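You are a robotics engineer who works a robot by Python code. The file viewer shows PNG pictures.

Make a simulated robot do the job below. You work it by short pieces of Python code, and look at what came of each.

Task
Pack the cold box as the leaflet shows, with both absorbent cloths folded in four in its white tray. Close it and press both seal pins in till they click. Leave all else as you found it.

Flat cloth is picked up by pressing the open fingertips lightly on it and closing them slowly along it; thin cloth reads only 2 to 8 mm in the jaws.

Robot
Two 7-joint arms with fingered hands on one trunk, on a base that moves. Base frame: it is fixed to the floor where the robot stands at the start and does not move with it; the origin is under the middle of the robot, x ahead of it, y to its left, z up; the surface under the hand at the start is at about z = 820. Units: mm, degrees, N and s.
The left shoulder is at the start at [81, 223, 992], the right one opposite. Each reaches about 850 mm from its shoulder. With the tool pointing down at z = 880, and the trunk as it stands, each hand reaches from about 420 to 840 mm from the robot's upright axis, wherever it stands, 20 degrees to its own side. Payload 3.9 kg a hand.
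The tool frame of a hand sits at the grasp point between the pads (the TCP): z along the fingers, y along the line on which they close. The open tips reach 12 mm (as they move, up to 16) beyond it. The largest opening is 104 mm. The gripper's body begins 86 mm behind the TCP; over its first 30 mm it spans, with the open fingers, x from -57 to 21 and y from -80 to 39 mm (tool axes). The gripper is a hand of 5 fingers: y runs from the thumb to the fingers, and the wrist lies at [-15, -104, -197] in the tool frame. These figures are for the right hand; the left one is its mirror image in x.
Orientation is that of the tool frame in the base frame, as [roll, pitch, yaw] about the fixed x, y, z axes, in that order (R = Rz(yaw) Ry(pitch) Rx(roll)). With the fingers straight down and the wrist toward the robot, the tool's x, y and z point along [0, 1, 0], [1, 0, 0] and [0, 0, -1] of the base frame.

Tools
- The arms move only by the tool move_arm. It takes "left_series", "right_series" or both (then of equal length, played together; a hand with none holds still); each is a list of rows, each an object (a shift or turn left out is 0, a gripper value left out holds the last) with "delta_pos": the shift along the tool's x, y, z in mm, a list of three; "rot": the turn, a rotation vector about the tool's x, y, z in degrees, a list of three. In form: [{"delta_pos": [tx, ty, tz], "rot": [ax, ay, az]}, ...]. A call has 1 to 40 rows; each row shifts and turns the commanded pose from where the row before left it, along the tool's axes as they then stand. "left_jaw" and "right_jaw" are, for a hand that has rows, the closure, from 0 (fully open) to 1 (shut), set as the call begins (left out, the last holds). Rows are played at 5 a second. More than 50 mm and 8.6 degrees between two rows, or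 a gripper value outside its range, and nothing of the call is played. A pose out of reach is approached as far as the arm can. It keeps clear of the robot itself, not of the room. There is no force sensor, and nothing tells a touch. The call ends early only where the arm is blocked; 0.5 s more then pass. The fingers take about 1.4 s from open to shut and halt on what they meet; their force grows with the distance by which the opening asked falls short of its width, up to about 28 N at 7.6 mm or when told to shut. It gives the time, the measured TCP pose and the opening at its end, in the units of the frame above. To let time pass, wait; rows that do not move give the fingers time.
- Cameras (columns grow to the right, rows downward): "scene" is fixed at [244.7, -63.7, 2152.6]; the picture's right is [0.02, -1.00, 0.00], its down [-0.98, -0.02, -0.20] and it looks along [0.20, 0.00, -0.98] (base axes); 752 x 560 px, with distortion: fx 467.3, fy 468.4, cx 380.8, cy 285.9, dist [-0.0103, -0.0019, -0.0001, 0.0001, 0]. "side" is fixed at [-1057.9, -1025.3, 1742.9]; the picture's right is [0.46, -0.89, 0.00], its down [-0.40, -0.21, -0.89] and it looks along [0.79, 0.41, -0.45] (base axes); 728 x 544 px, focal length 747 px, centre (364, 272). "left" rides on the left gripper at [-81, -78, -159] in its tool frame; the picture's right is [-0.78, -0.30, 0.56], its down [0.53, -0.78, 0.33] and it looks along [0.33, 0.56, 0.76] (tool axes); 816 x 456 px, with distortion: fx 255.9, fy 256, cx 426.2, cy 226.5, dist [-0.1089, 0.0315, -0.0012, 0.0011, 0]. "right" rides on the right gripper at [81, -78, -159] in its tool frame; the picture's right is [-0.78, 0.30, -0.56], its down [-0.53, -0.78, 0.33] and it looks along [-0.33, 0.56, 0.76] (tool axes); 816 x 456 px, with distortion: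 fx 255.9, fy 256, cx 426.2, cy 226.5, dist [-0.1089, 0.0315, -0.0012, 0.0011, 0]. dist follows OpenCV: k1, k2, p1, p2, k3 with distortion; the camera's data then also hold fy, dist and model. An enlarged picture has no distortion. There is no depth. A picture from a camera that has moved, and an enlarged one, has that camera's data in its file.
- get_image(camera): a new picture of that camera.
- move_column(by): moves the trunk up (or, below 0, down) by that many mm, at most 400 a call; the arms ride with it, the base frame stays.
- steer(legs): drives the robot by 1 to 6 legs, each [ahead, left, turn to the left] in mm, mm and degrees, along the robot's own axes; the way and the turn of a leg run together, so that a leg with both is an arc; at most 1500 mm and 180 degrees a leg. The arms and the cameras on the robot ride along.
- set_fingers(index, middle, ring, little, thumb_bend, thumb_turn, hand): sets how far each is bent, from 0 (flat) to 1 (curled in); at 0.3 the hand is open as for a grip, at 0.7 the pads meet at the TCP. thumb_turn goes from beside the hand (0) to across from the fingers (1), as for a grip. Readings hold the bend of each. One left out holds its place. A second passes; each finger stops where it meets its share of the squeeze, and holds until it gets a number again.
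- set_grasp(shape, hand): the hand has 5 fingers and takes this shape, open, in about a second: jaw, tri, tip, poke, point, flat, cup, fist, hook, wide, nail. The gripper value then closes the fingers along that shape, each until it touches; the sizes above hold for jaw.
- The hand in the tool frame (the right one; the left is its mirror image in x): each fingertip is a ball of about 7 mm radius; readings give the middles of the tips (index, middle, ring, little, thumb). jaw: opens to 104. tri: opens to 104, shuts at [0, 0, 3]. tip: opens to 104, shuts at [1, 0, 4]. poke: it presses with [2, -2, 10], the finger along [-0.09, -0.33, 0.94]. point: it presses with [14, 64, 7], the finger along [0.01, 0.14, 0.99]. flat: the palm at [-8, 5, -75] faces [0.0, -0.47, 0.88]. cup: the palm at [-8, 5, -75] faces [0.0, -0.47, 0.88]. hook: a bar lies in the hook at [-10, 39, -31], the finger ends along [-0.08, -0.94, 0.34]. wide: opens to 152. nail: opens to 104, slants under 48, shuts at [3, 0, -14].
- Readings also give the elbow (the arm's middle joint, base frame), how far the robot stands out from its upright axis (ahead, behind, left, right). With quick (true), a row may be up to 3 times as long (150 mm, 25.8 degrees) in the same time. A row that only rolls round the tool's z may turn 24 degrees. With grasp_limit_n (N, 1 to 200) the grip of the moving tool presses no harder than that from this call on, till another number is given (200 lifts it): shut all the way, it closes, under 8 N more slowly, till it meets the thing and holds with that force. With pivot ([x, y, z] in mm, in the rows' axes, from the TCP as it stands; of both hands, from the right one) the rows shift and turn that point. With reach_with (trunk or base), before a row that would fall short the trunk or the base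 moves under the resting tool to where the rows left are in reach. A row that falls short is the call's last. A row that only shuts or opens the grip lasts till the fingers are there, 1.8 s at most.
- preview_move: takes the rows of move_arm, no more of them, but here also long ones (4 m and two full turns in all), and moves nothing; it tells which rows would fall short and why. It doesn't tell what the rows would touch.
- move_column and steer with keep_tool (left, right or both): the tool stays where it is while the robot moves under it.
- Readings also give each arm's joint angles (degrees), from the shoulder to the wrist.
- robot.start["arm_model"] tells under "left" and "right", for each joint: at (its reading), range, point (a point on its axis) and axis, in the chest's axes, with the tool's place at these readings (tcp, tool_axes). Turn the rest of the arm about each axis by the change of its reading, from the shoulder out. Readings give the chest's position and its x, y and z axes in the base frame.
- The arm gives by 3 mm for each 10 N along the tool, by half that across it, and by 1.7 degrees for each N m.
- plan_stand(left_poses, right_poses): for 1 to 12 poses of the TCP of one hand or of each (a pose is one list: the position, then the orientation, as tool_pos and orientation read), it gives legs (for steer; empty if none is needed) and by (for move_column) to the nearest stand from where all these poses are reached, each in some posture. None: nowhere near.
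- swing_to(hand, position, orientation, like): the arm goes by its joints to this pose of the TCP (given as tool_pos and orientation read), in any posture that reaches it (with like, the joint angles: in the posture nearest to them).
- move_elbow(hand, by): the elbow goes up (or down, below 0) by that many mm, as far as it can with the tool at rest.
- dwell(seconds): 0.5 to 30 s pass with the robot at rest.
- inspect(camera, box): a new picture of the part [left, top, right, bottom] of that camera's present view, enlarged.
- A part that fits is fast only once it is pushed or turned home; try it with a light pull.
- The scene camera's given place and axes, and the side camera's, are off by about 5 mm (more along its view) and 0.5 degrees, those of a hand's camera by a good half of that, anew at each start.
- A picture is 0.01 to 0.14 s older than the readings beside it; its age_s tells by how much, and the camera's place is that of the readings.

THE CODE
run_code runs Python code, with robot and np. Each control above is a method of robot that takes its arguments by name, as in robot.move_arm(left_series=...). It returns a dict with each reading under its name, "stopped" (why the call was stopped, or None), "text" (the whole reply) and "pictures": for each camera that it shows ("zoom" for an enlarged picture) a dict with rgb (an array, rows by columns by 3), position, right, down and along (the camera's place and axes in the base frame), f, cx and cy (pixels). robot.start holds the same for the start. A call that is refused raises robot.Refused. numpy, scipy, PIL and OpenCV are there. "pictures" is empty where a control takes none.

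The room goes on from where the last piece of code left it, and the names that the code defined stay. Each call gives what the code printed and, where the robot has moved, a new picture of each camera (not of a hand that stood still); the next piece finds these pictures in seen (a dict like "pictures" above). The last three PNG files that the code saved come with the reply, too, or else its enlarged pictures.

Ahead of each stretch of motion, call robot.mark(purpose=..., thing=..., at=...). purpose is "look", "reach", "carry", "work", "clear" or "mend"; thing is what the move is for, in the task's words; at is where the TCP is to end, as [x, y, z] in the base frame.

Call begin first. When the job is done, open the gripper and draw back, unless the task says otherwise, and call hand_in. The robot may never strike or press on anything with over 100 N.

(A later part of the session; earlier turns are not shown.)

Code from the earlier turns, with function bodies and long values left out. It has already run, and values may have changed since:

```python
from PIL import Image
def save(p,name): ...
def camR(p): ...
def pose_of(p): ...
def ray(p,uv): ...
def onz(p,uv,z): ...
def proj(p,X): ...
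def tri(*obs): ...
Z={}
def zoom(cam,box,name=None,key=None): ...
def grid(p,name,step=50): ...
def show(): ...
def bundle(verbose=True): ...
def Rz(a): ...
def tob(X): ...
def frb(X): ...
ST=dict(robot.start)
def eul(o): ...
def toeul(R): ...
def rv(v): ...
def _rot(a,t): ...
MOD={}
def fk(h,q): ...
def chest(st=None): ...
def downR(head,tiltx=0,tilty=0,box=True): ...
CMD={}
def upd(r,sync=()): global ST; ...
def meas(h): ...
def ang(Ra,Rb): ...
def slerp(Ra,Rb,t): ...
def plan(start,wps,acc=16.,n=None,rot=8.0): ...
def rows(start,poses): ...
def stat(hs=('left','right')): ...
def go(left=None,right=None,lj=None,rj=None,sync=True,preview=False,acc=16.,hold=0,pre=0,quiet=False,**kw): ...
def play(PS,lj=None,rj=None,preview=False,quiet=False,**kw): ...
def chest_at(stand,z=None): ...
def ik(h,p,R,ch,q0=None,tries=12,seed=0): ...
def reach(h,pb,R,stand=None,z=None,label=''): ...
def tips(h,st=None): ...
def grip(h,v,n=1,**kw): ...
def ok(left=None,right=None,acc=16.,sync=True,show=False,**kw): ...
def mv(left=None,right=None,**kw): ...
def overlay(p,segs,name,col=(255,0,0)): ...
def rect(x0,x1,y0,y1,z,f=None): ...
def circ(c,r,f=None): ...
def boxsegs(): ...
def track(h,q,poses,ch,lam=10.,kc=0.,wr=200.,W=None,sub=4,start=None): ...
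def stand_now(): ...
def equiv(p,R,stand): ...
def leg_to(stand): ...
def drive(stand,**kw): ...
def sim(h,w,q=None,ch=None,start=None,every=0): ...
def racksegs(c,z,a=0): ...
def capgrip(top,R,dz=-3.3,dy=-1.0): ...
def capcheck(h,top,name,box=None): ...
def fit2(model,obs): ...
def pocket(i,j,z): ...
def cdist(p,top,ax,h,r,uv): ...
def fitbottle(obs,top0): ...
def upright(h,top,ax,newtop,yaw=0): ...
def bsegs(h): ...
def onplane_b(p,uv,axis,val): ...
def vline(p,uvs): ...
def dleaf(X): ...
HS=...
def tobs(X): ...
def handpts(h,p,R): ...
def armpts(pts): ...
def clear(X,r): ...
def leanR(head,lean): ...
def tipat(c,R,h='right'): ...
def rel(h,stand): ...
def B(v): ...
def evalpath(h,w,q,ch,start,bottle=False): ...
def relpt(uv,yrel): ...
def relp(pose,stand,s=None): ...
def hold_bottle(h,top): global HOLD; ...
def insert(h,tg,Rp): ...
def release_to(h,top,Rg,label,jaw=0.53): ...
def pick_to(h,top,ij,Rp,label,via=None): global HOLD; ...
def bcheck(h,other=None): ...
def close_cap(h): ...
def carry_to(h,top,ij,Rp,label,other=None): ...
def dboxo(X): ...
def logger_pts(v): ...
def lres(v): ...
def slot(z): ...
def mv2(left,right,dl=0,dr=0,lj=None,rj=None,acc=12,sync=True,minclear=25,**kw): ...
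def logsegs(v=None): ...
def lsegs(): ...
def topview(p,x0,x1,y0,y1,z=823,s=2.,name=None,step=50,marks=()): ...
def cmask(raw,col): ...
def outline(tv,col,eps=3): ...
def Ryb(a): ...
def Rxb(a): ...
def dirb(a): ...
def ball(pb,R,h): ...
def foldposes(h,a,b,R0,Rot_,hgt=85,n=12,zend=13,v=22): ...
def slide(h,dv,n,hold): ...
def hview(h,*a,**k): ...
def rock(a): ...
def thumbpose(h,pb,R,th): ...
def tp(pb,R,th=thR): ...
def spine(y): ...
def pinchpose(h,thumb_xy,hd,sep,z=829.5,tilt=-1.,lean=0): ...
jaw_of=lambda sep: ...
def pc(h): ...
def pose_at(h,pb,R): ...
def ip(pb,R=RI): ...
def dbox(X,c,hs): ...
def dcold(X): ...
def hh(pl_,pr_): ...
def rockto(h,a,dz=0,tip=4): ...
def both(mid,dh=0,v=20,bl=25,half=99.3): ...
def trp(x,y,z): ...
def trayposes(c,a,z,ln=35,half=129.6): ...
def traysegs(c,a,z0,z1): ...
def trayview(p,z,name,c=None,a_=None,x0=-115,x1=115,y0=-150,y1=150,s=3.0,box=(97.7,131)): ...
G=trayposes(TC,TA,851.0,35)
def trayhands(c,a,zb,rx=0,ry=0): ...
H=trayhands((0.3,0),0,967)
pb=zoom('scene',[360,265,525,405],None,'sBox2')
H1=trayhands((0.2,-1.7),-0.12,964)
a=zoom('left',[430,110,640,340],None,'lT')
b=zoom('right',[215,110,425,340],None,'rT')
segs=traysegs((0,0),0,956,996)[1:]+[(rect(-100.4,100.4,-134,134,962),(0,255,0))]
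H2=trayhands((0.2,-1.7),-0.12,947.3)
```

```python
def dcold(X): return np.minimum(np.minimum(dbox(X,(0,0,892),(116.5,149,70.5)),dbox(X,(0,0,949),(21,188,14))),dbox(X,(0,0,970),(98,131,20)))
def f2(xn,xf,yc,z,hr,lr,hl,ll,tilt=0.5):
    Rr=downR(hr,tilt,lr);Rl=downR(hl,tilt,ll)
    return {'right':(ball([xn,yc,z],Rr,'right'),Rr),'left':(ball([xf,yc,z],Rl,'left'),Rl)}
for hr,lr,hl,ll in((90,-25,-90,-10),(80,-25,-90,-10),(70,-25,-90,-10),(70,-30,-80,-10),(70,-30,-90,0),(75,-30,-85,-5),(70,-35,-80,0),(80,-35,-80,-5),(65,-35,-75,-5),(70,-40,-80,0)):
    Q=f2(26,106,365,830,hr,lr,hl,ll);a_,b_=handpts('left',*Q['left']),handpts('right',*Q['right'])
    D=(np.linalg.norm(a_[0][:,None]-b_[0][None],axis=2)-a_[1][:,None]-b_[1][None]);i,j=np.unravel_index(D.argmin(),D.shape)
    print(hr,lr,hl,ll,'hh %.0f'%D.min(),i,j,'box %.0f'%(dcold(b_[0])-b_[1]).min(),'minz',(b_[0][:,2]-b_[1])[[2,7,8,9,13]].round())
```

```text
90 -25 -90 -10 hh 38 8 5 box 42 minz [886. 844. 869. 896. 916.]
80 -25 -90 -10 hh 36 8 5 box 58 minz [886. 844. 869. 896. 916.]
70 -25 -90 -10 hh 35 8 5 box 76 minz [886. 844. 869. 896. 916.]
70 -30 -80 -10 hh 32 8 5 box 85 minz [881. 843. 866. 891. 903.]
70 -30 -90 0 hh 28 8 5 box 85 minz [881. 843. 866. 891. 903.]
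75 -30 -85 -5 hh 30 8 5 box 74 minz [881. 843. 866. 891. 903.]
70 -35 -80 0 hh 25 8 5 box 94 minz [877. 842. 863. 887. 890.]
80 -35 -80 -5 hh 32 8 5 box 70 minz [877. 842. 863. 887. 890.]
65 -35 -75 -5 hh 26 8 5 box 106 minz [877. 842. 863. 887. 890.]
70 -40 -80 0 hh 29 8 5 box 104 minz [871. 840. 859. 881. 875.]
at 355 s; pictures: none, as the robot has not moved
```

```python
W={}
for h in G:
    p,R=CMD[h];W[h]=[(p+[0,0,4],None,1.5,1),(p+[0,0,55],None,20)]
robot.mark(purpose='clear',thing='white tray',at=[float(x) for x in W['right'][-1][0]])
mv(left=W['left'],right=W['right'],lj=jaw_of(62),rj=jaw_of(62),grasp_limit_n=14,sync=False,quiet=True)
pb=zoom('scene',[360,265,525,405],None,'sBox3')
trayview(pb,989.5,'a.png',(0,0),0,-125,125,-160,160,2.6)
HP=dict(hr=80,lr=-22,hl=-88,ll=-8)
def simpath(h,w,stand,start,q):
    ps=plan(start,w,10);o=track(h,q,ps,chest_at(stand))
    hc=min((dcold(handpts(h,*a)[0])-HS[:,3]).min() for a in ps);ac=min((dcold(armpts(a[1])[0])-armpts(a[1])[1]).min() for a in o)
    mg=np.min([np.minimum(a[0]-MOD[h]['rng'][:,0],MOD[h]['rng'][:,1]-a[0]) for a in o],0)
    print('  ',h,'n',len(ps),'hand-box %.0f arm-box %.0f err %.1f'%(hc,ac,max(a[2] for a in o)),'margins',mg.round(),'end q',o[-1][0].round(),'elb',tob(o[-1][1][3]).round())
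    return o[-1][0],ps[-1]
for S in((-400,200,0),(-385,230,0),(-390,220,-5)):
    print(S)
    for h in('left','right'):
        st=relp(meas(h),S);Q=f2(26,106,365,830,**HP);U=f2(26,106,365,1060,**HP)
        q,e=simpath(h,[(U[h][0],U[h][1],40,90),(Q[h][0],None,30)],S,st,ST[h+'_joint angles'])
        w=[(f2(26,106,365,980,**HP)[h][0],None,30,60),(f2(-40,40,230,1110,**HP)[h][0],None,30),(f2(-40,40,105,1075,**HP)[h][0],None,30),(f2(-40,40,-4,968,**HP)[h][0],None,30)]
        simpath(h,w,S,e,q)
```

```text
(-400, 200, 0)
   left n 16 hand-box 49 arm-box 228 err 0.2 margins [ 91.  54.  70.  30.  54.  34. 101.] end q [ 62.  31. -74.  57. 107. -71. -71.] elb [-129.  575. 1098.]
   left n 24 hand-box -27 arm-box 130 err 0.1 margins [ 84.  15.  65.  54.  54.  36. 102.] end q [ 77.  -8. -82.  56.  98. -62. -28.] elb [ -75.  361. 1163.]
   right n 21 hand-box 34 arm-box 9 err 0.1 margins [ 90.  26.  55.  23.  64.  47. 102.] end q [ 60.   3. -92.  84.  35. -49.   7.] elb [-105.  -20. 1067.]
   right n 24 hand-box -27 arm-box 14 err 0.1 margins [ 86.  26.  55.   8.  90.  38. 142.] end q [ 59.  76. -72. 133.  74. -44. -30.] elb [-301. -334. 1186.]
(-385, 230, 0)
   left n 16 hand-box 71 arm-box 242 err 0.1 margins [ 91.  54.  70.  30.  55.  36. 107.] end q [ 61.  31. -75.  63. 105. -68. -65.] elb [-117.  606. 1094.]
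   left n 24 hand-box -27 arm-box 130 err 0.1 margins [ 84.  11.  65.  52.  56.  38. 107.] end q [ 77. -12. -82.  54.  96. -61. -26.] elb [ -65.  366. 1164.]
   right n 20 hand-box 34 arm-box 6 err 0.1 margins [ 91.  32.  55.  22.  64.  46. 103.] end q [ 59.   9. -92.  92.  32. -51.   8.] elb [ -95.  -23. 1062.]
   right n 24 hand-box -27 arm-box 10 err 0.1 margins [ 86.  32.  55.   5.  84.  38. 134.] end q [ 58.  83. -72. 134.  80. -41. -38.] elb [-322. -314. 1205.]
(-390, 220, -5)
   left n 16 hand-box 38 arm-box 223 err 0.1 margins [ 92.  58.  70.  30.  54.  38. 107.] end q [ 59.  39. -74.  68. 107. -66. -65.] elb [-112.  613. 1099.]
   left n 24 hand-box -27 arm-box 130 err 0.1 margins [ 84.  20.  65.  51.  55.  39. 108.] end q [ 77.  -3. -82.  62.  95. -60. -21.] elb [ -46.  376. 1161.]
   right n 21 hand-box 34 arm-box 8 err 0.1 margins [ 90.  25.  54.  22.  64.  47. 102.] end q [ 60.   2. -93.  86.  36. -48.   4.] elb [-116.  -18. 1065.]
   right n 24 hand-box -27 arm-box 13 err 0.1 margins [ 86.  25.  54.  10.  85.  40. 134.] end q [ 60.  73. -71. 130.  79. -46. -38.] elb [-323. -316. 1178.]
at 356 s; pictures: scene, right, left, side, a.png
```

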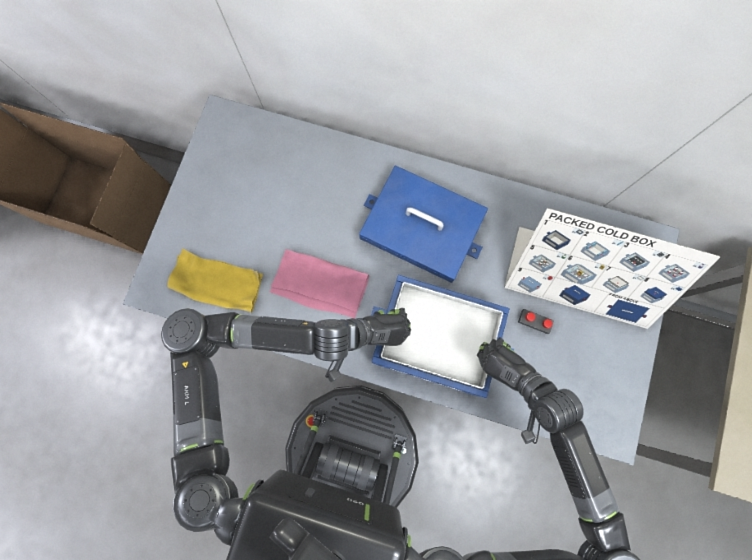

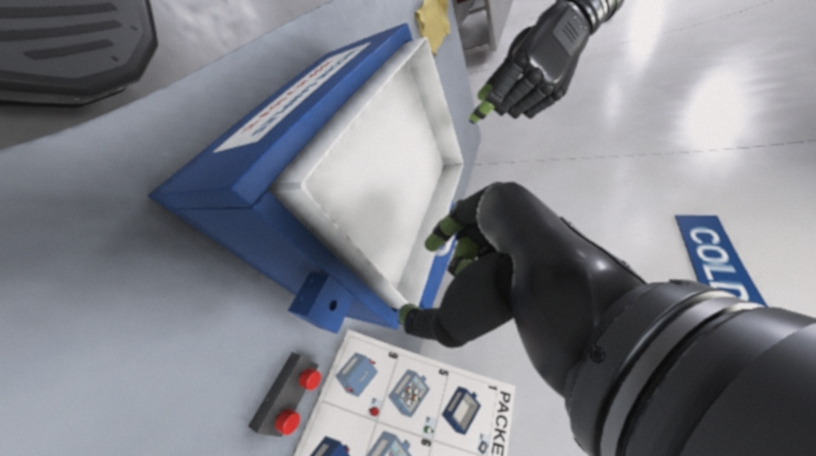

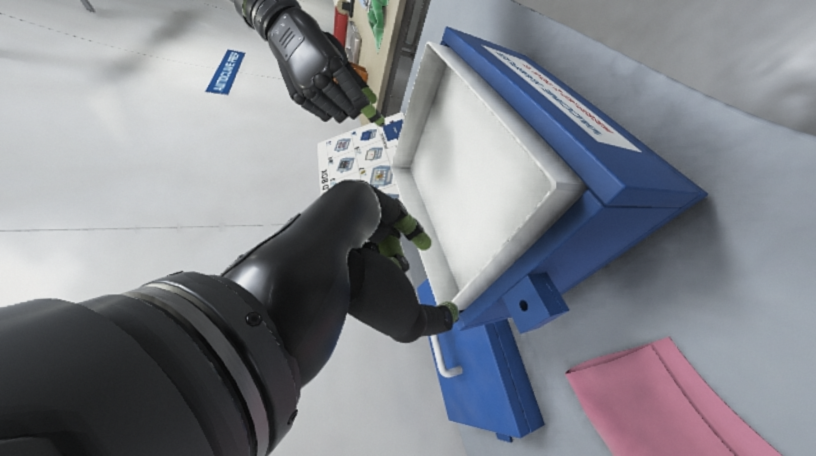

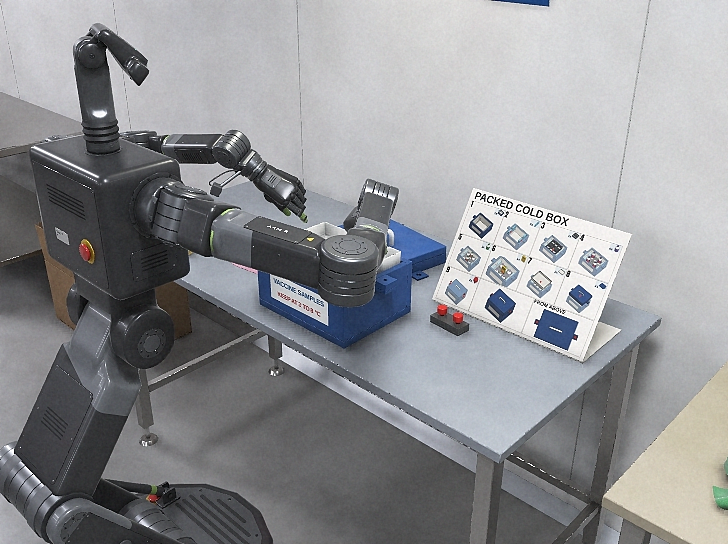

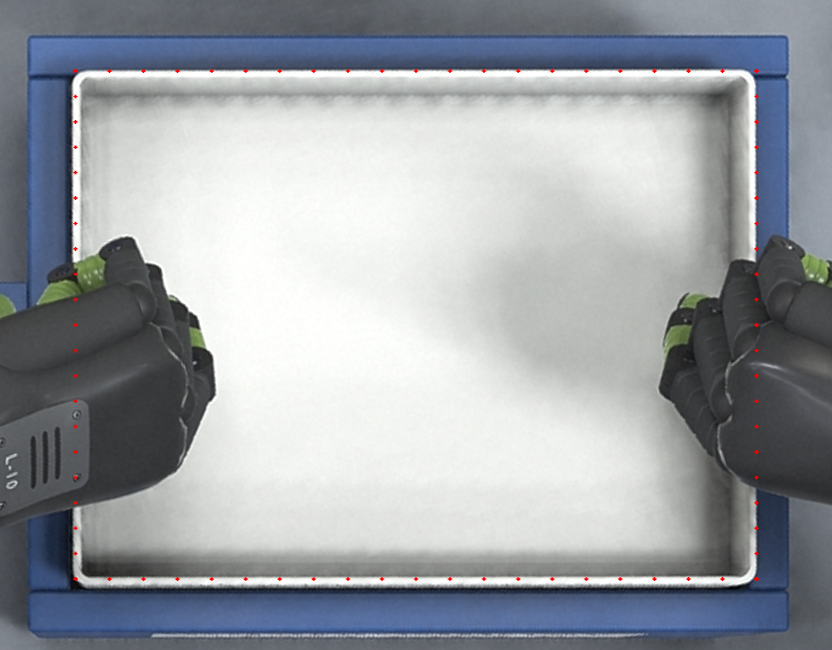

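```python
for S,HP_ in(((-400,200,0),dict(hr=65,lr=-28,hl=-88,ll=-8)),((-410,230,-3),dict(hr=70,lr=-28,hl=-88,ll=-6)),((-410,340,0),HP),((-410,365,0),HP),((-410,300,-10),HP)):
    print(S,HP_)
    for h in('left','right'):
        st=relp(meas(h),S);Q=f2(26,106,365,830,**HP_);U=f2(26,106,365,1060,**HP_)
        q,e=simpath(h,[(U[h][0],U[h][1],40,90),(Q[h][0],None,30)],S,st,ST[h+'_joint angles'])
        w=[(f2(26,106,365,980,**HP_)[h][0],None,30,60),(f2(-40,40,230,1110,**HP_)[h][0],None,30),(f2(-40,40,105,1075,**HP_)[h][0],None,30),(f2(-40,40,-4,968,**HP_)[h][0],None,30)]
        simpath(h,w,S,e,q)
```

```text
(-400, 200, 0) {'hr': 65, 'lr': -28, 'hl': -88, 'll': -8}
   left n 16 hand-box 49 arm-box 228 err 0.2 margins [ 91.  54.  70.  30.  54.  34. 101.] end q [ 62.  31. -74.  57. 107. -71. -71.] elb [-129.  575. 1098.]
   left n 24 hand-box -27 arm-box 130 err 0.1 margins [ 84.  15.  65.  54.  54.  36. 102.] end q [ 77.  -8. -82.  56.  98. -62. -28.] elb [ -75.  361. 1163.]
   right n 21 hand-box 34 arm-box 7 err 0.2 margins [ 92.  21.  51.  20.  64.  34. 103.] end q [ 59.  -2. -96.  85.  18. -62.  28.] elb [-110.    7. 1062.]
   right n 24 hand-box -27 arm-box 10 err 0.1 margins [ 89.  22.  52.   0. 110.  21. 144.] end q [ 53.  74. -70. 141.  43. -52.   2.] elb [-297. -330. 1171.]
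(-410, 230, -3) {'hr': 70, 'lr': -28, 'hl': -88, 'll': -6}
   left n 16 hand-box 53 arm-box 233 err 0.1 margins [ 91.  56.  70.  30.  56.  38. 105.] end q [ 61.  33. -74.  61. 105. -66. -67.] elb [-126.  600. 1096.]
   left n 24 hand-box -27 arm-box 132 err 0.1 margins [ 84.  13.  66.  50.  57.  39. 105.] end q [ 78. -10. -81.  52.  95. -61. -28.] elb [ -79.  362. 1166.]
   right n 21 hand-box 34 arm-box 6 err 0.1 margins [ 92.  25.  53.  21.  64.  40. 103.] end q [ 59.   2. -94.  87.  21. -56.  19.] elb [-132.    0. 1059.]
   right n 24 hand-box -27 arm-box 10 err 0.1 margins [ 88.  25.  53.   5. 103.  30. 154.] end q [ 56.  75. -71. 134.  57. -44. -17.] elb [-340. -308. 1181.]
(-410, 340, 0) {'hr': 80, 'lr': -22, 'hl': -88, 'll': -8}
   left n 16 hand-box 133 arm-box 269 err 0.2 margins [ 89.  37.  70.  30.  59.  37. 110.] end q [ 63.  14. -75.  49. 101. -66. -62.] elb [-108.  622. 1090.]
   left n 24 hand-box -27 arm-box 27 err 212.4 margins [ 80.   0.  55.  16.  49.  39. 111.] end q [ 78. -23. -80.  18.  86. -60. -21.] elb [-112.  418. 1171.]
   right n 17 hand-box 34 arm-box 10 err 0.1 margins [ 92.  50.  59.  24.  64.  52. 103.] end q [ 57.  27. -88. 100.  39. -45.  -3.] elb [-145.  -10. 1068.]
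   right n 24 hand-box -27 arm-box 15 err 0.1 margins [87. 50. 60. 11. 53. 48. 97.] end q [ 62.  92. -76. 118. 111. -42. -75.] elb [-389. -209. 1231.]
(-410, 365, 0) {'hr': 80, 'lr': -22, 'hl': -88, 'll': -8}
   left n 16 hand-box 148 arm-box 269 err 0.2 margins [ 89.  33.  70.  30.  60.  37. 111.] end q [ 64.  10. -75.  47. 100. -66. -61.] elb [-105.  628. 1090.]
   left n 24 hand-box -27 arm-box 83 err 586.2 margins [ 62.   0.  27.   0.   0.   0. 112.] end q [  76.  -23.  120.    2.  164. -115.  -50.] elb [-102.  478. 1147.]
   right n 17 hand-box 35 arm-box 12 err 0.1 margins [ 92.  54.  60.  24.  64.  53. 103.] end q [ 57.  31. -87. 102.  40. -44.  -6.] elb [-155.   -6. 1071.]
   right n 24 hand-box -27 arm-box 17 err 0.1 margins [87. 54. 60. 11. 48. 50. 90.] end q [ 63.  93. -78. 114. 116. -43. -82.] elb [-397. -184. 1235.]
(-410, 300, -10) {'hr': 80, 'lr': -22, 'hl': -88, 'll': -8}
   left n 16 hand-box 63 arm-box 244 err 0.1 margins [ 92.  57.  70.  30.  58.  41. 115.] end q [ 59.  35. -73.  67. 103. -62. -57.] elb [ -91.  647. 1093.]
   left n 24 hand-box -27 arm-box 131 err 0.2 margins [ 84.   7.  68.  34.  59.  41. 116.] end q [ 78. -16. -78.  36.  96. -61. -30.] elb [ -81.  357. 1173.]
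   right n 20 hand-box 34 arm-box 11 err 0.1 margins [ 90.  32.  56.  24.  64.  52. 102.] end q [ 60.   9. -91.  88.  44. -44.  -9.] elb [-166.   -2. 1068.]
   right n 24 hand-box -27 arm-box 16 err 0.1 margins [ 86.  33.  56.  19.  66.  47. 109.] end q [ 61.  72. -70. 115.  98. -49. -63.] elb [-383. -239. 1179.]
at 356 s; pictures: none, as the robot has not moved
```

```python
robot.mark(purpose='reach',thing='pink absorbent cloth (middle of the strip)',at=[float(x) for x in f2(26,106,372,830,**HP)['right'][0]])
drive((-400,230,-3))
def f2b(xn,xf,yr,yl,z,hr,lr,hl,ll,tilt=1.3):
    return {'right':f2(xn,xf,yr,z,hr,lr,hl,ll,tilt)['right'],'left':f2(xn,xf,yl,z,hr,lr,hl,ll,tilt)['left']}
U=f2b(27,106,376,368,1040,**HP);V=f2b(27,106,376,368,925,**HP)
W={h:[(U[h][0],U[h][1],42,70),(V[h][0],None,30)] for h in U}
for h in U:simpath(h,W[h],tuple(stand_now()),meas(h),ST[h+'_joint angles'])
mv2(W['left'],W['right'],dr=2,minclear=15,quiet=True)
r=upd(robot.move_elbow(hand='right',by=70));stat()
Q=f2b(27,106,376,368,830,**HP)
for h in U:simpath(h,[(Q[h][0],None,20)],tuple(stand_now()),meas(h),ST[h+'_joint angles'])
```

```text
leg [65.0, 101.2, -3.0]
{}
left base [ 465.7  -37.2 1035.5] box [  61.6  206.  1035.5] ori [-180.   -35.   -19.2] | off cmd [0. 0. 0.] 0.0 deg | w 47.1 tip [0.52, 0.93, 0.95, 0.96, 0.51, 1.0] 
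   q [75.2, 33.7, -76.6, 115.1, 56.7, -55.9, -17.7] elbow(box) [ -95.7  610.4 1159. ]
right base [ 382.5 -282.9 1035.1] box [  49.9  -53.2 1035.1] ori [179.9  35.1 160.9] | off cmd [0. 0. 0.] 0.0 deg | w 47.5 tip [0.52, 0.93, 0.95, 0.96, 0.51, 1.0] 
   q [68.2, 75.2, -68.6, 113.2, 101.7, -45.0, -72.0] elbow(box) [-318.5 -303.5 1198. ]
t 358.1 robot(box) [-400.   238.7] -3.2 chest [3.5, 127.4, 1229.6] stopped None
   right n 17 hand-box 33 arm-box 58 err 0.2 margins [ 91.  28.  60.  23.  63.  48. 100.] end q [ 69.   5. -87.  94.  45. -58.   3.] elb [ -97.  -11. 1113.]
   left n 12 hand-box 54 arm-box 233 err 0.1 margins [ 92.  57.  70.  30.  56.  36. 117.] end q [ 69.  37. -73.  72. 106. -73. -55.] elb [-111.  630. 1137.]
rows 19 hand-hand clearance 12
Traceback (most recent call last):
  File "code158", line 8, in <module>
    mv2(W['left'],W['right'],dr=2,minclear=15,quiet=True)
    ~~~^^^^^^^^^^^^^^^^^^^^^^^^^^^^^^^^^^^^^^^^^^^^^^^^^^
  File "code81", line 10, in mv2
    print('rows',n,'hand-hand clearance %.0f'%d);assert d>minclear
                                                        ^^^^^^^^^^
AssertionError
at 358 s; pictures: scene, right, left, side
```

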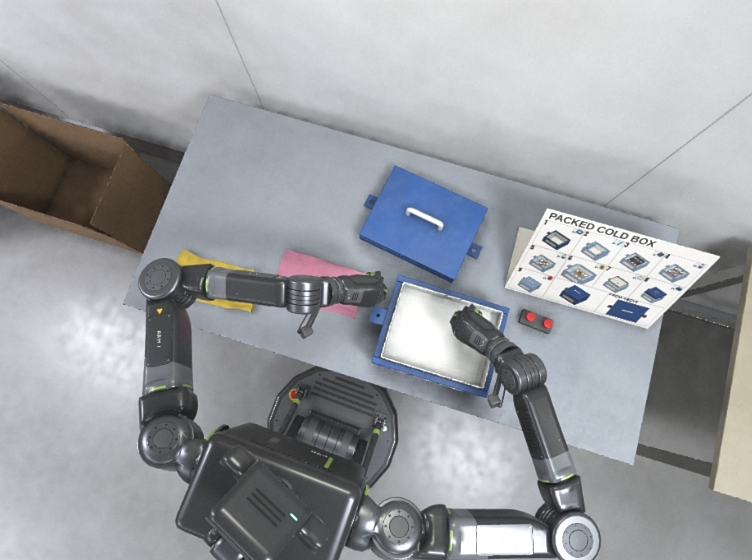

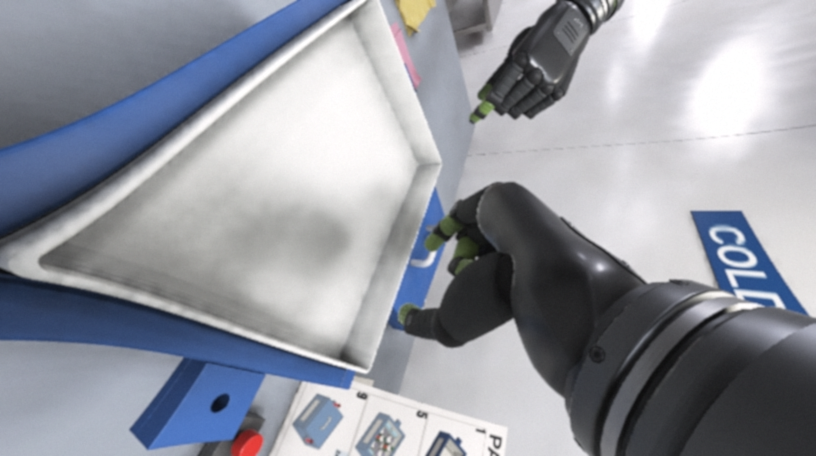

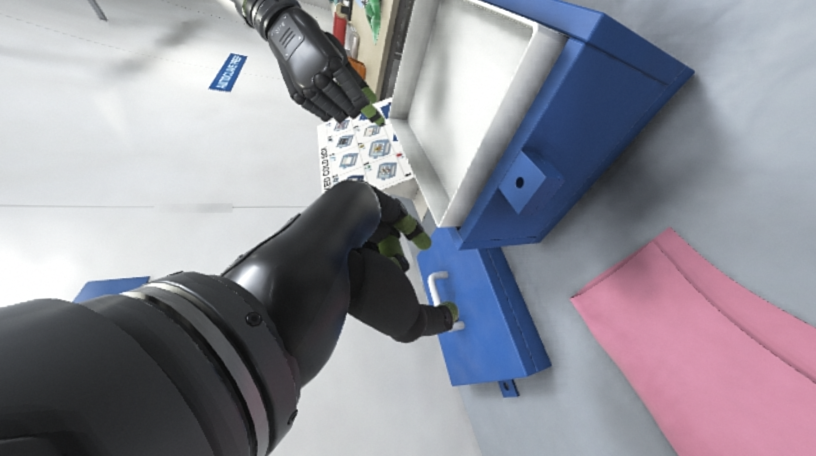

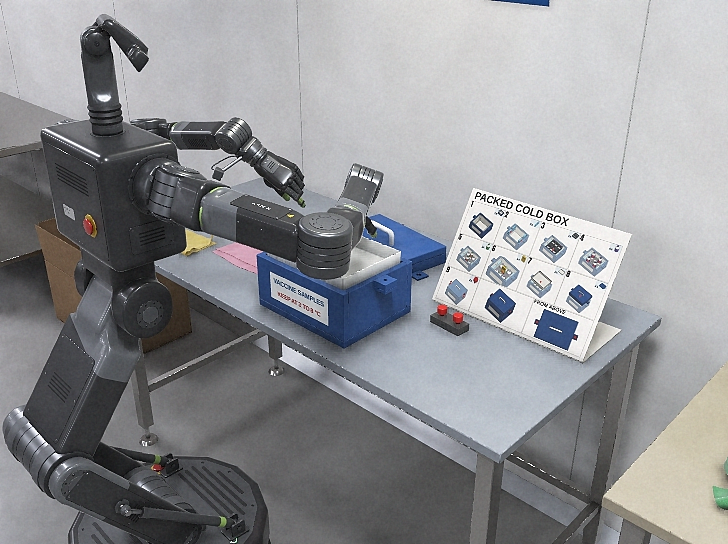

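```python
W['right']=[(U['right'][0]+B([-45,-35,0]),U['right'][1],42,70),(V['right'][0]+B([-22,0,12]),None,30,15),(V['right'][0],None,20)]
simpath('right',W['right'],tuple(stand_now()),meas('right'),ST['right_joint angles'])
mv2(W['left'],W['right'],dr=0,dl=2,minclear=15,quiet=True)
r=upd(robot.move_elbow(hand='right',by=60));stat()
Q=f2b(27,106,376,368,830,**HP)
for h in U:simpath(h,[(Q[h][0],None,20)],tuple(stand_now()),meas(h),ST[h+'_joint angles'])
```

```text
right n 17 hand-box 33 arm-box 57 err 0.2 margins [ 93.  28.  60.  19.  63.  44. 100.] end q [ 69.   5. -87.  94.  45. -58.   3.] elb [ -97.  -11. 1112.]
rows 17 hand-hand clearance 26
left base [554.5 105.6 927.7] box [107.2 367.8 927.7] ori [-178.8    8.1  -14.1] | off cmd [ 0.3  0.1 -0.7] 0.2 deg | w 47.1 tip [0.52, 0.93, 0.95, 0.96, 0.51, 1.0] 
   q [69.2, 37.0, -72.0, 72.1, 106.1, -74.0, -55.2] elbow(box) [-113.   627.2 1135. ]
right base [478.5 136.8 928.5] box [ 25.5 376.7 928.5] ori [-178.5   21.9  154.6] | off cmd [-0.6  0.3  0.1] 0.2 deg | w 47.5 tip [0.52, 0.93, 0.95, 0.96, 0.51, 1.0] 
   q [79.9, 4.9, -98.0, 94.9, 48.9, -50.8, 13.4] elbow(box) [ -79.2  -11.5 1166. ]
t 363.7 robot(box) [-400.1  238.6] -3.2 chest [5.9, 130.1, 1229.1] stopped None
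   right n 7 hand-box 66 arm-box 34 err 0.0 margins [ 91.  26.  44.  50. 115.  65. 159.] end q [  69.    3. -103.   85.   40.  -42.   13.] elb [ -97.    2. 1111.]
   left n 7 hand-box 150 arm-box 270 err 0.0 margins [102.  55.  73.  60.  58.  42. 107.] end q [ 61.  32. -74.  62. 105. -68. -65.] elb [-115.  607. 1095.]
at 364 s; pictures: scene, right, left, side
```

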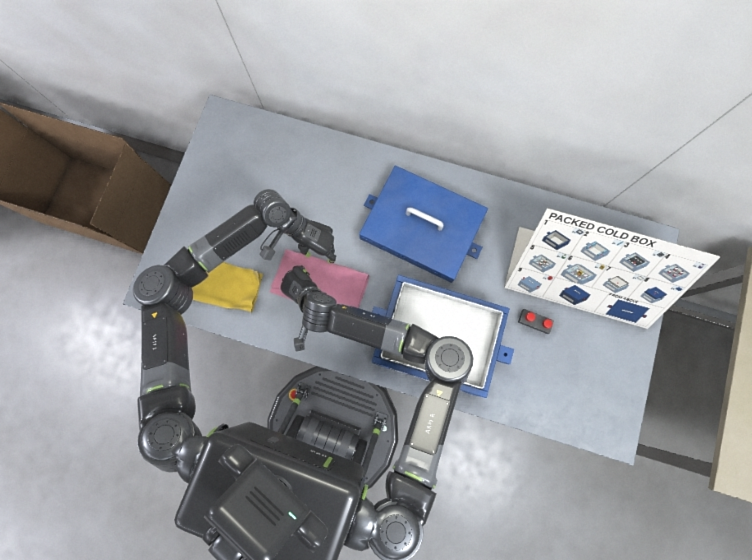

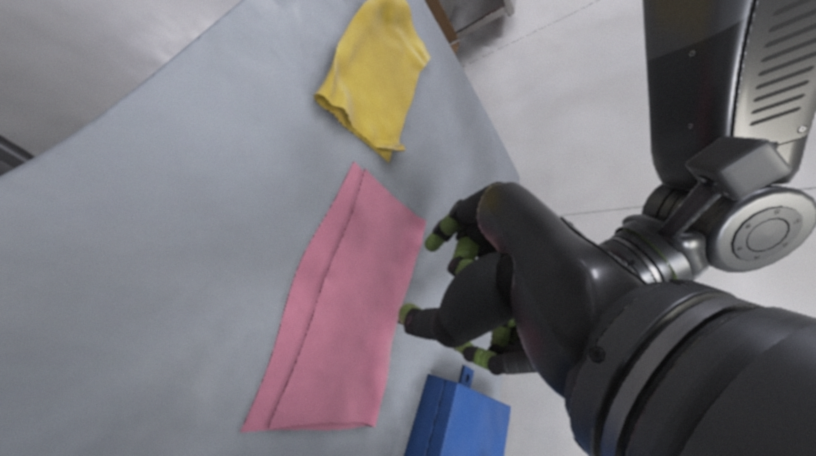

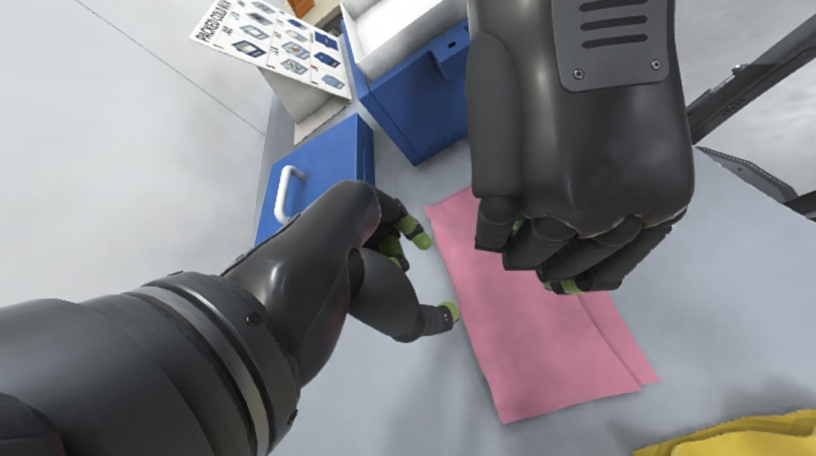

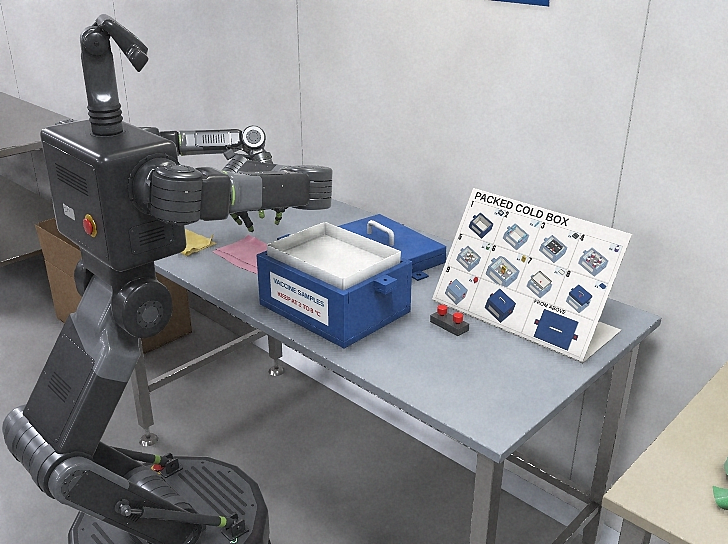

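```python
Q=f2b(28,105,377,370,826.9,**HP)
mv(left=[(Q['left'][0]+[0,0,17],Q['left'][1],22)],right=[(Q['right'][0]+[0,0,17],Q['right'][1],22)])
for h in Q:print(h,ST[h+'_fingertips'][0],ST[h+'_fingertips'][4],tobs(tips(h))[[0,4]].round(1))
def armclear(h):
    pts=fk(h,ST[h+'_joint angles'])[2];cp,cR=chest();X,r=armpts(pts@cR.T+cp);return (dcold(X)-r).min()
print(armclear('right'))
zoom('side',[200,160,340,280],'a.png');
pr=dict(robot.get_image(camera='right')['pictures']['right']);pr['name']='right'
topview(pr,-60,150,200,530,z=824,s=2.4,name='b.png',step=25,marks=list(tobs(tips('left'))[[0,4]])+list(tobs(tips('right'))[[0,4]]));
```

```text
left base [554.3 107.8 847.3] box [106.4 369.9 847.3] ori [-178.7    7.9  -13.7] | off cmd [0.5 0.1 0. ] 0.3 deg | w 47.1 tip [0.52, 0.93, 0.95, 0.96, 0.51, 1.0] 
   q [62.4, 34.1, -73.4, 65.2, 104.6, -68.2, -62.7] elbow(box) [-118.3  613.2 1102. ]
right base [481.2 136.8 847.1] box [ 28.1 377.4 847.1] ori [-178.5   21.9  154.6] | off cmd [ 0.8 -0.3 -0.2] 0.2 deg | w 47.5 tip [0.52, 0.93, 0.95, 0.96, 0.51, 1.0] 
   q [70.8, 3.4, -101.8, 87.1, 40.5, -44.5, 13.0] elbow(box) [ -93.4   -2.1 1115. ]
t 365.1 robot(box) [-400.1  238.6] -3.2 chest [5.8, 130.2, 1229.7] stopped None
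right [-0.4, 30.2, 4.5] [0.4, -30.1, 2.8] [[ 35.3 406.7 842.3]
 [ 23.7 347.6 845.1]]
left [0.0, 29.5, 4.1] [-0.8, -32.5, 3.0] [[107.  340.5 842.6]
 [103.9 402.4 845.2]]
43.24325236026468
at 365 s; pictures: scene, right, left, side, a.png, b.png
```

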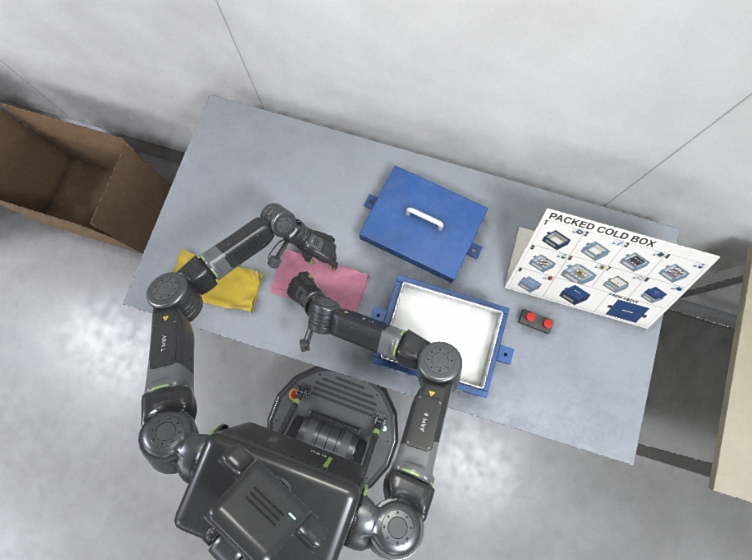

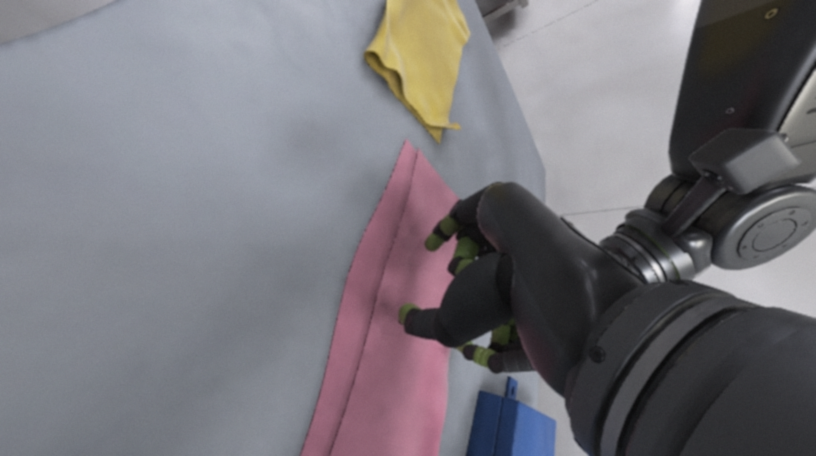

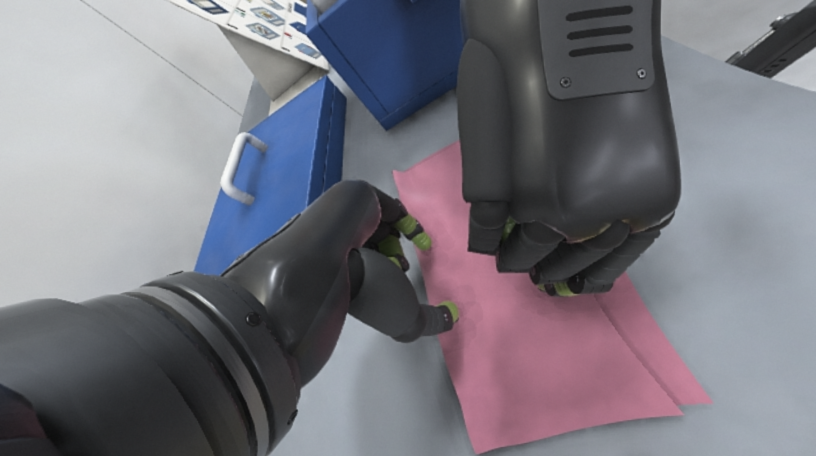

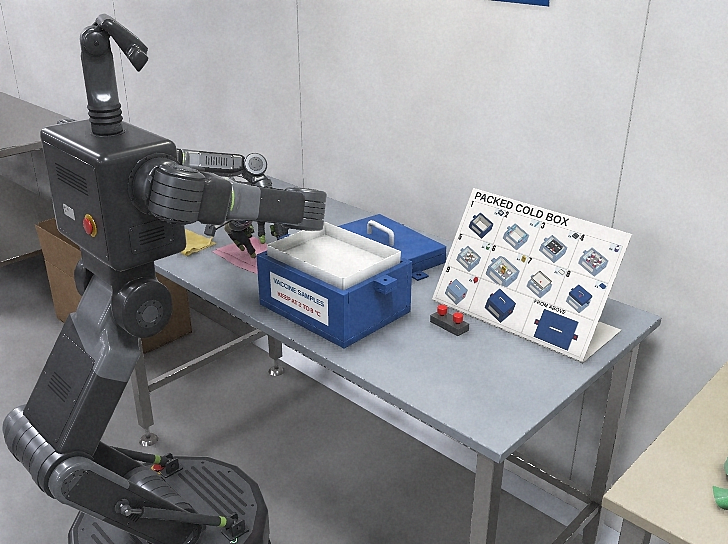

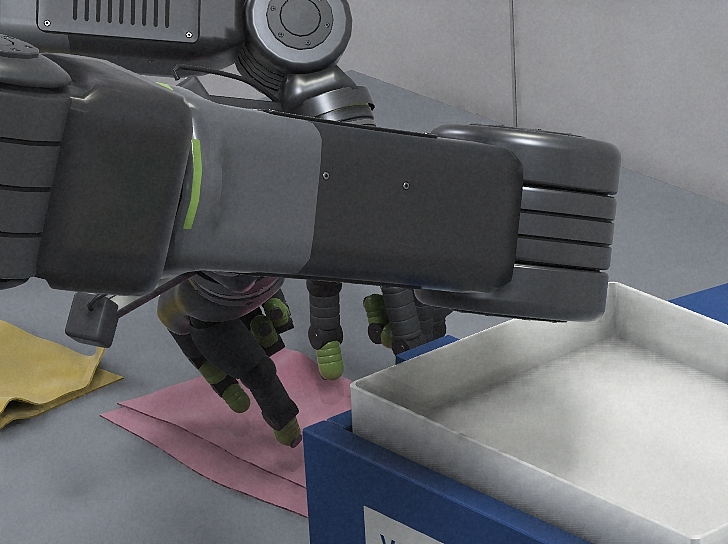

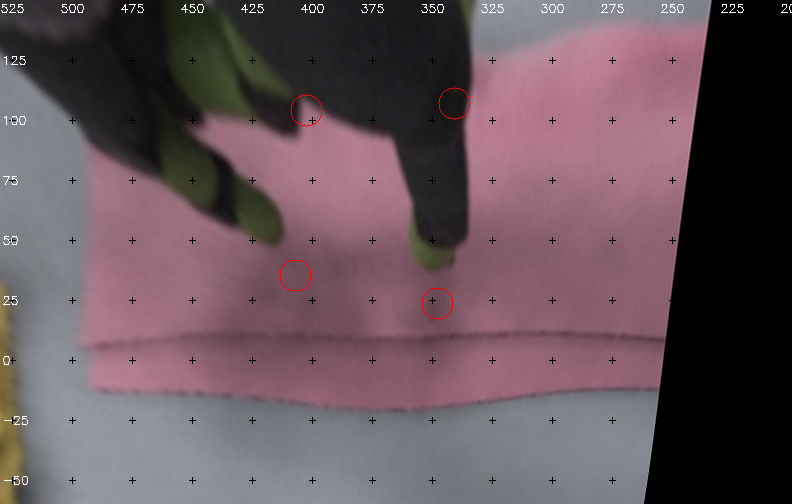

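```python
Q=f2b(28,104,377,370,826.7,tilt=0.9,**HP)
mv(left=[(*Q['left'],7)],right=[(*Q['right'],7)])
for h in Q:print(h,ST[h+'_fingertips'][0],ST[h+'_fingertips'][4],tobs(tips(h))[[0,4]].round(1))
play({h:[CMD[h]]*5 for h in Q},lj=0.76,rj=0.76,grasp_limit_n=7.9)
for h in Q:print(h,ST[h+'_fingertips'][0],ST[h+'_fingertips'][4],tobs(tips(h))[[0,4]].round(1))
def look2(x0,x1,y0,y1,col):
    M=list(tobs(tips('left'))[[0,4]])+list(tobs(tips('right'))[[0,4]])
    for i,cam in enumerate(('left','right','scene')):
        if cam=='scene':
            u=proj(Z['s_full'],[frb([x,y,824]) for x in(x0,x1) for y in(y0,y1)]);p=zoom('scene',[*(u.min(0)-3),*(u.max(0)+3)])
        else: p=dict(robot.get_image(camera=cam)['pictures'][cam]);p['name']=cam
        tv=topview(p,x0,x1,y0,y1,z=824,s=2.2,name='t%d.png'%i,step=25,marks=M)
        try: outline(tv,col,2)
        except Exception as e: print(e)
    Image.fromarray(np.vstack([np.array(Image.open('t%d.png'%i)) for i in range(3)])).save('c.png')
p=dict(robot.get_image(camera='scene')['pictures']['scene']);p['name']='scene';Z['s_full']=p
look2(-50,150,200,530,'p')
zoom('left',[370,170,560,360],'a.png');zoom('right',[290,190,480,380],'b.png');Image.open('c.png').save('c.png')
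```

```text
left base [552.8 106.9 833.1] box [105.2 368.6 833.1] ori [-179.1    7.8  -14.3] | off cmd [-0.1 -1.1  3. ] 0.4 deg | w 47.3 tip [0.52, 0.93, 0.95, 0.96, 0.51, 1.0] 
   q [61.0, 33.0, -73.1, 63.0, 104.7, -67.7, -65.3] elbow(box) [-119.8  607.6 1094. ]
right base [480.2 138.  832.4] box [ 26.8 378.3 832.4] ori [-179.2   22.1  153.9] | off cmd [-0.1  0.9  2.3] 0.3 deg | w 47.7 tip [0.52, 0.93, 0.95, 0.96, 0.51, 1.0] 
   q [68.5, 3.2, -102.0, 85.6, 37.6, -43.1, 13.7] elbow(box) [ -97.8   -1.3 1103. ]
t 366.2 robot(box) [-400.1  238.6] -3.2 chest [4.4, 130.0, 1229.8] stopped None
right [-1.0, 30.4, 2.4] [0.4, -30.1, 2.8] [[ 34.1 407.9 830.2]
 [ 22.1 348.5 830. ]]
left [0.0, 29.5, 4.1] [-0.8, -32.5, 3.0] [[105.5 339.2 828.6]
 [103.1 401.1 830.7]]
right base [480.8 137.4 831.8] box [ 27.6 377.9 831.8] ori [-179.1   22.2  153.9] | off cmd [0.5 0.3 1.7] 0.4 deg | w 20.2 tip [0.69, 0.98, 0.99, 1.0, 0.63, 1.0] 
   q [68.5, 3.2, -102.0, 85.5, 37.6, -43.2, 13.7] elbow(box) [ -97.8   -1.3 1103. ]
left base [551.7 107.2 831.5] box [104.1 368.6 831.5] ori [-179.2    7.9  -14.3] | off cmd [-1.2 -0.8  1.4] 0.3 deg | w 18.7 tip [0.69, 0.99, 1.0, 1.0, 0.64, 1.0] 
   q [60.8, 33.1, -73.0, 63.1, 104.7, -67.6, -65.3] elbow(box) [-120.1  608.5 1094. ]
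t 367.8 robot(box) [-400.1  238.6] -3.2 chest [4.9, 130.2, 1229.7] stopped None
right [0.8, 10.7, 2.5] [0.0, -12.9, 1.0] [[ 29.7 388.3 829. ]
 [ 25.6 365.1 831.1]]
left [-0.9, 11.0, 2.0] [-2.1, -11.2, 1.1] [[103.2 357.6 829.5]
 [101.5 379.7 830.9]]
p area 17742 (0.26 of flat) [(129, 245), (129, 274), (115, 298), (114, 308), (106, 324), (98, 352), (100, 356), (112, 354), (122, 336), (120, 353), (126, 358), (125, 367), (104, 367), (95, 375), (98, 386), (108, 392), (120, 394), (123, 423), (123, 466), (46, 471), (2, 476), (1, 472), (-12, 474), (-16, 412), (8, 415), (38, 401), (41, 397), (36, 389), (40, 390), (58, 379), (53, 365), (60, 364), (72, 352), (58, 321), (62, 313), (61, 305), (44, 256), (67, 253), (111, 254)]
p area 21965 (0.32 of flat) [(147, 252), (142, 296), (136, 310), (118, 337), (116, 345), (82, 346), (64, 352), (37, 354), (34, 360), (25, 359), (20, 364), (20, 371), (35, 378), (36, 381), (55, 376), (68, 378), (80, 392), (85, 408), (80, 412), (79, 428), (55, 408), (47, 392), (34, 391), (28, 395), (39, 411), (43, 422), (54, 435), (64, 456), (75, 468), (8, 476), (0, 471), (-14, 472), (-17, 397), (-13, 389), (-4, 388), (-2, 384), (-14, 378), (-14, 369), (-8, 362), (-12, 338), (-11, 262), (48, 253), (124, 255)]
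p area 19051 (0.28 of flat) [(124, 257), (126, 271), (122, 338), (107, 337), (96, 359), (104, 368), (112, 361), (118, 394), (108, 376), (94, 380), (109, 422), (122, 432), (120, 468), (52, 470), (2, 476), (1, 472), (-13, 474), (-16, 423), (-3, 441), (26, 444), (48, 437), (55, 426), (64, 426), (73, 402), (69, 393), (40, 363), (36, 351), (25, 340), (12, 291), (4, 282), (-3, 282), (1, 256), (91, 252)]
at 368 s; pictures: scene, right, left, side, a.png, b.png, c.png
```

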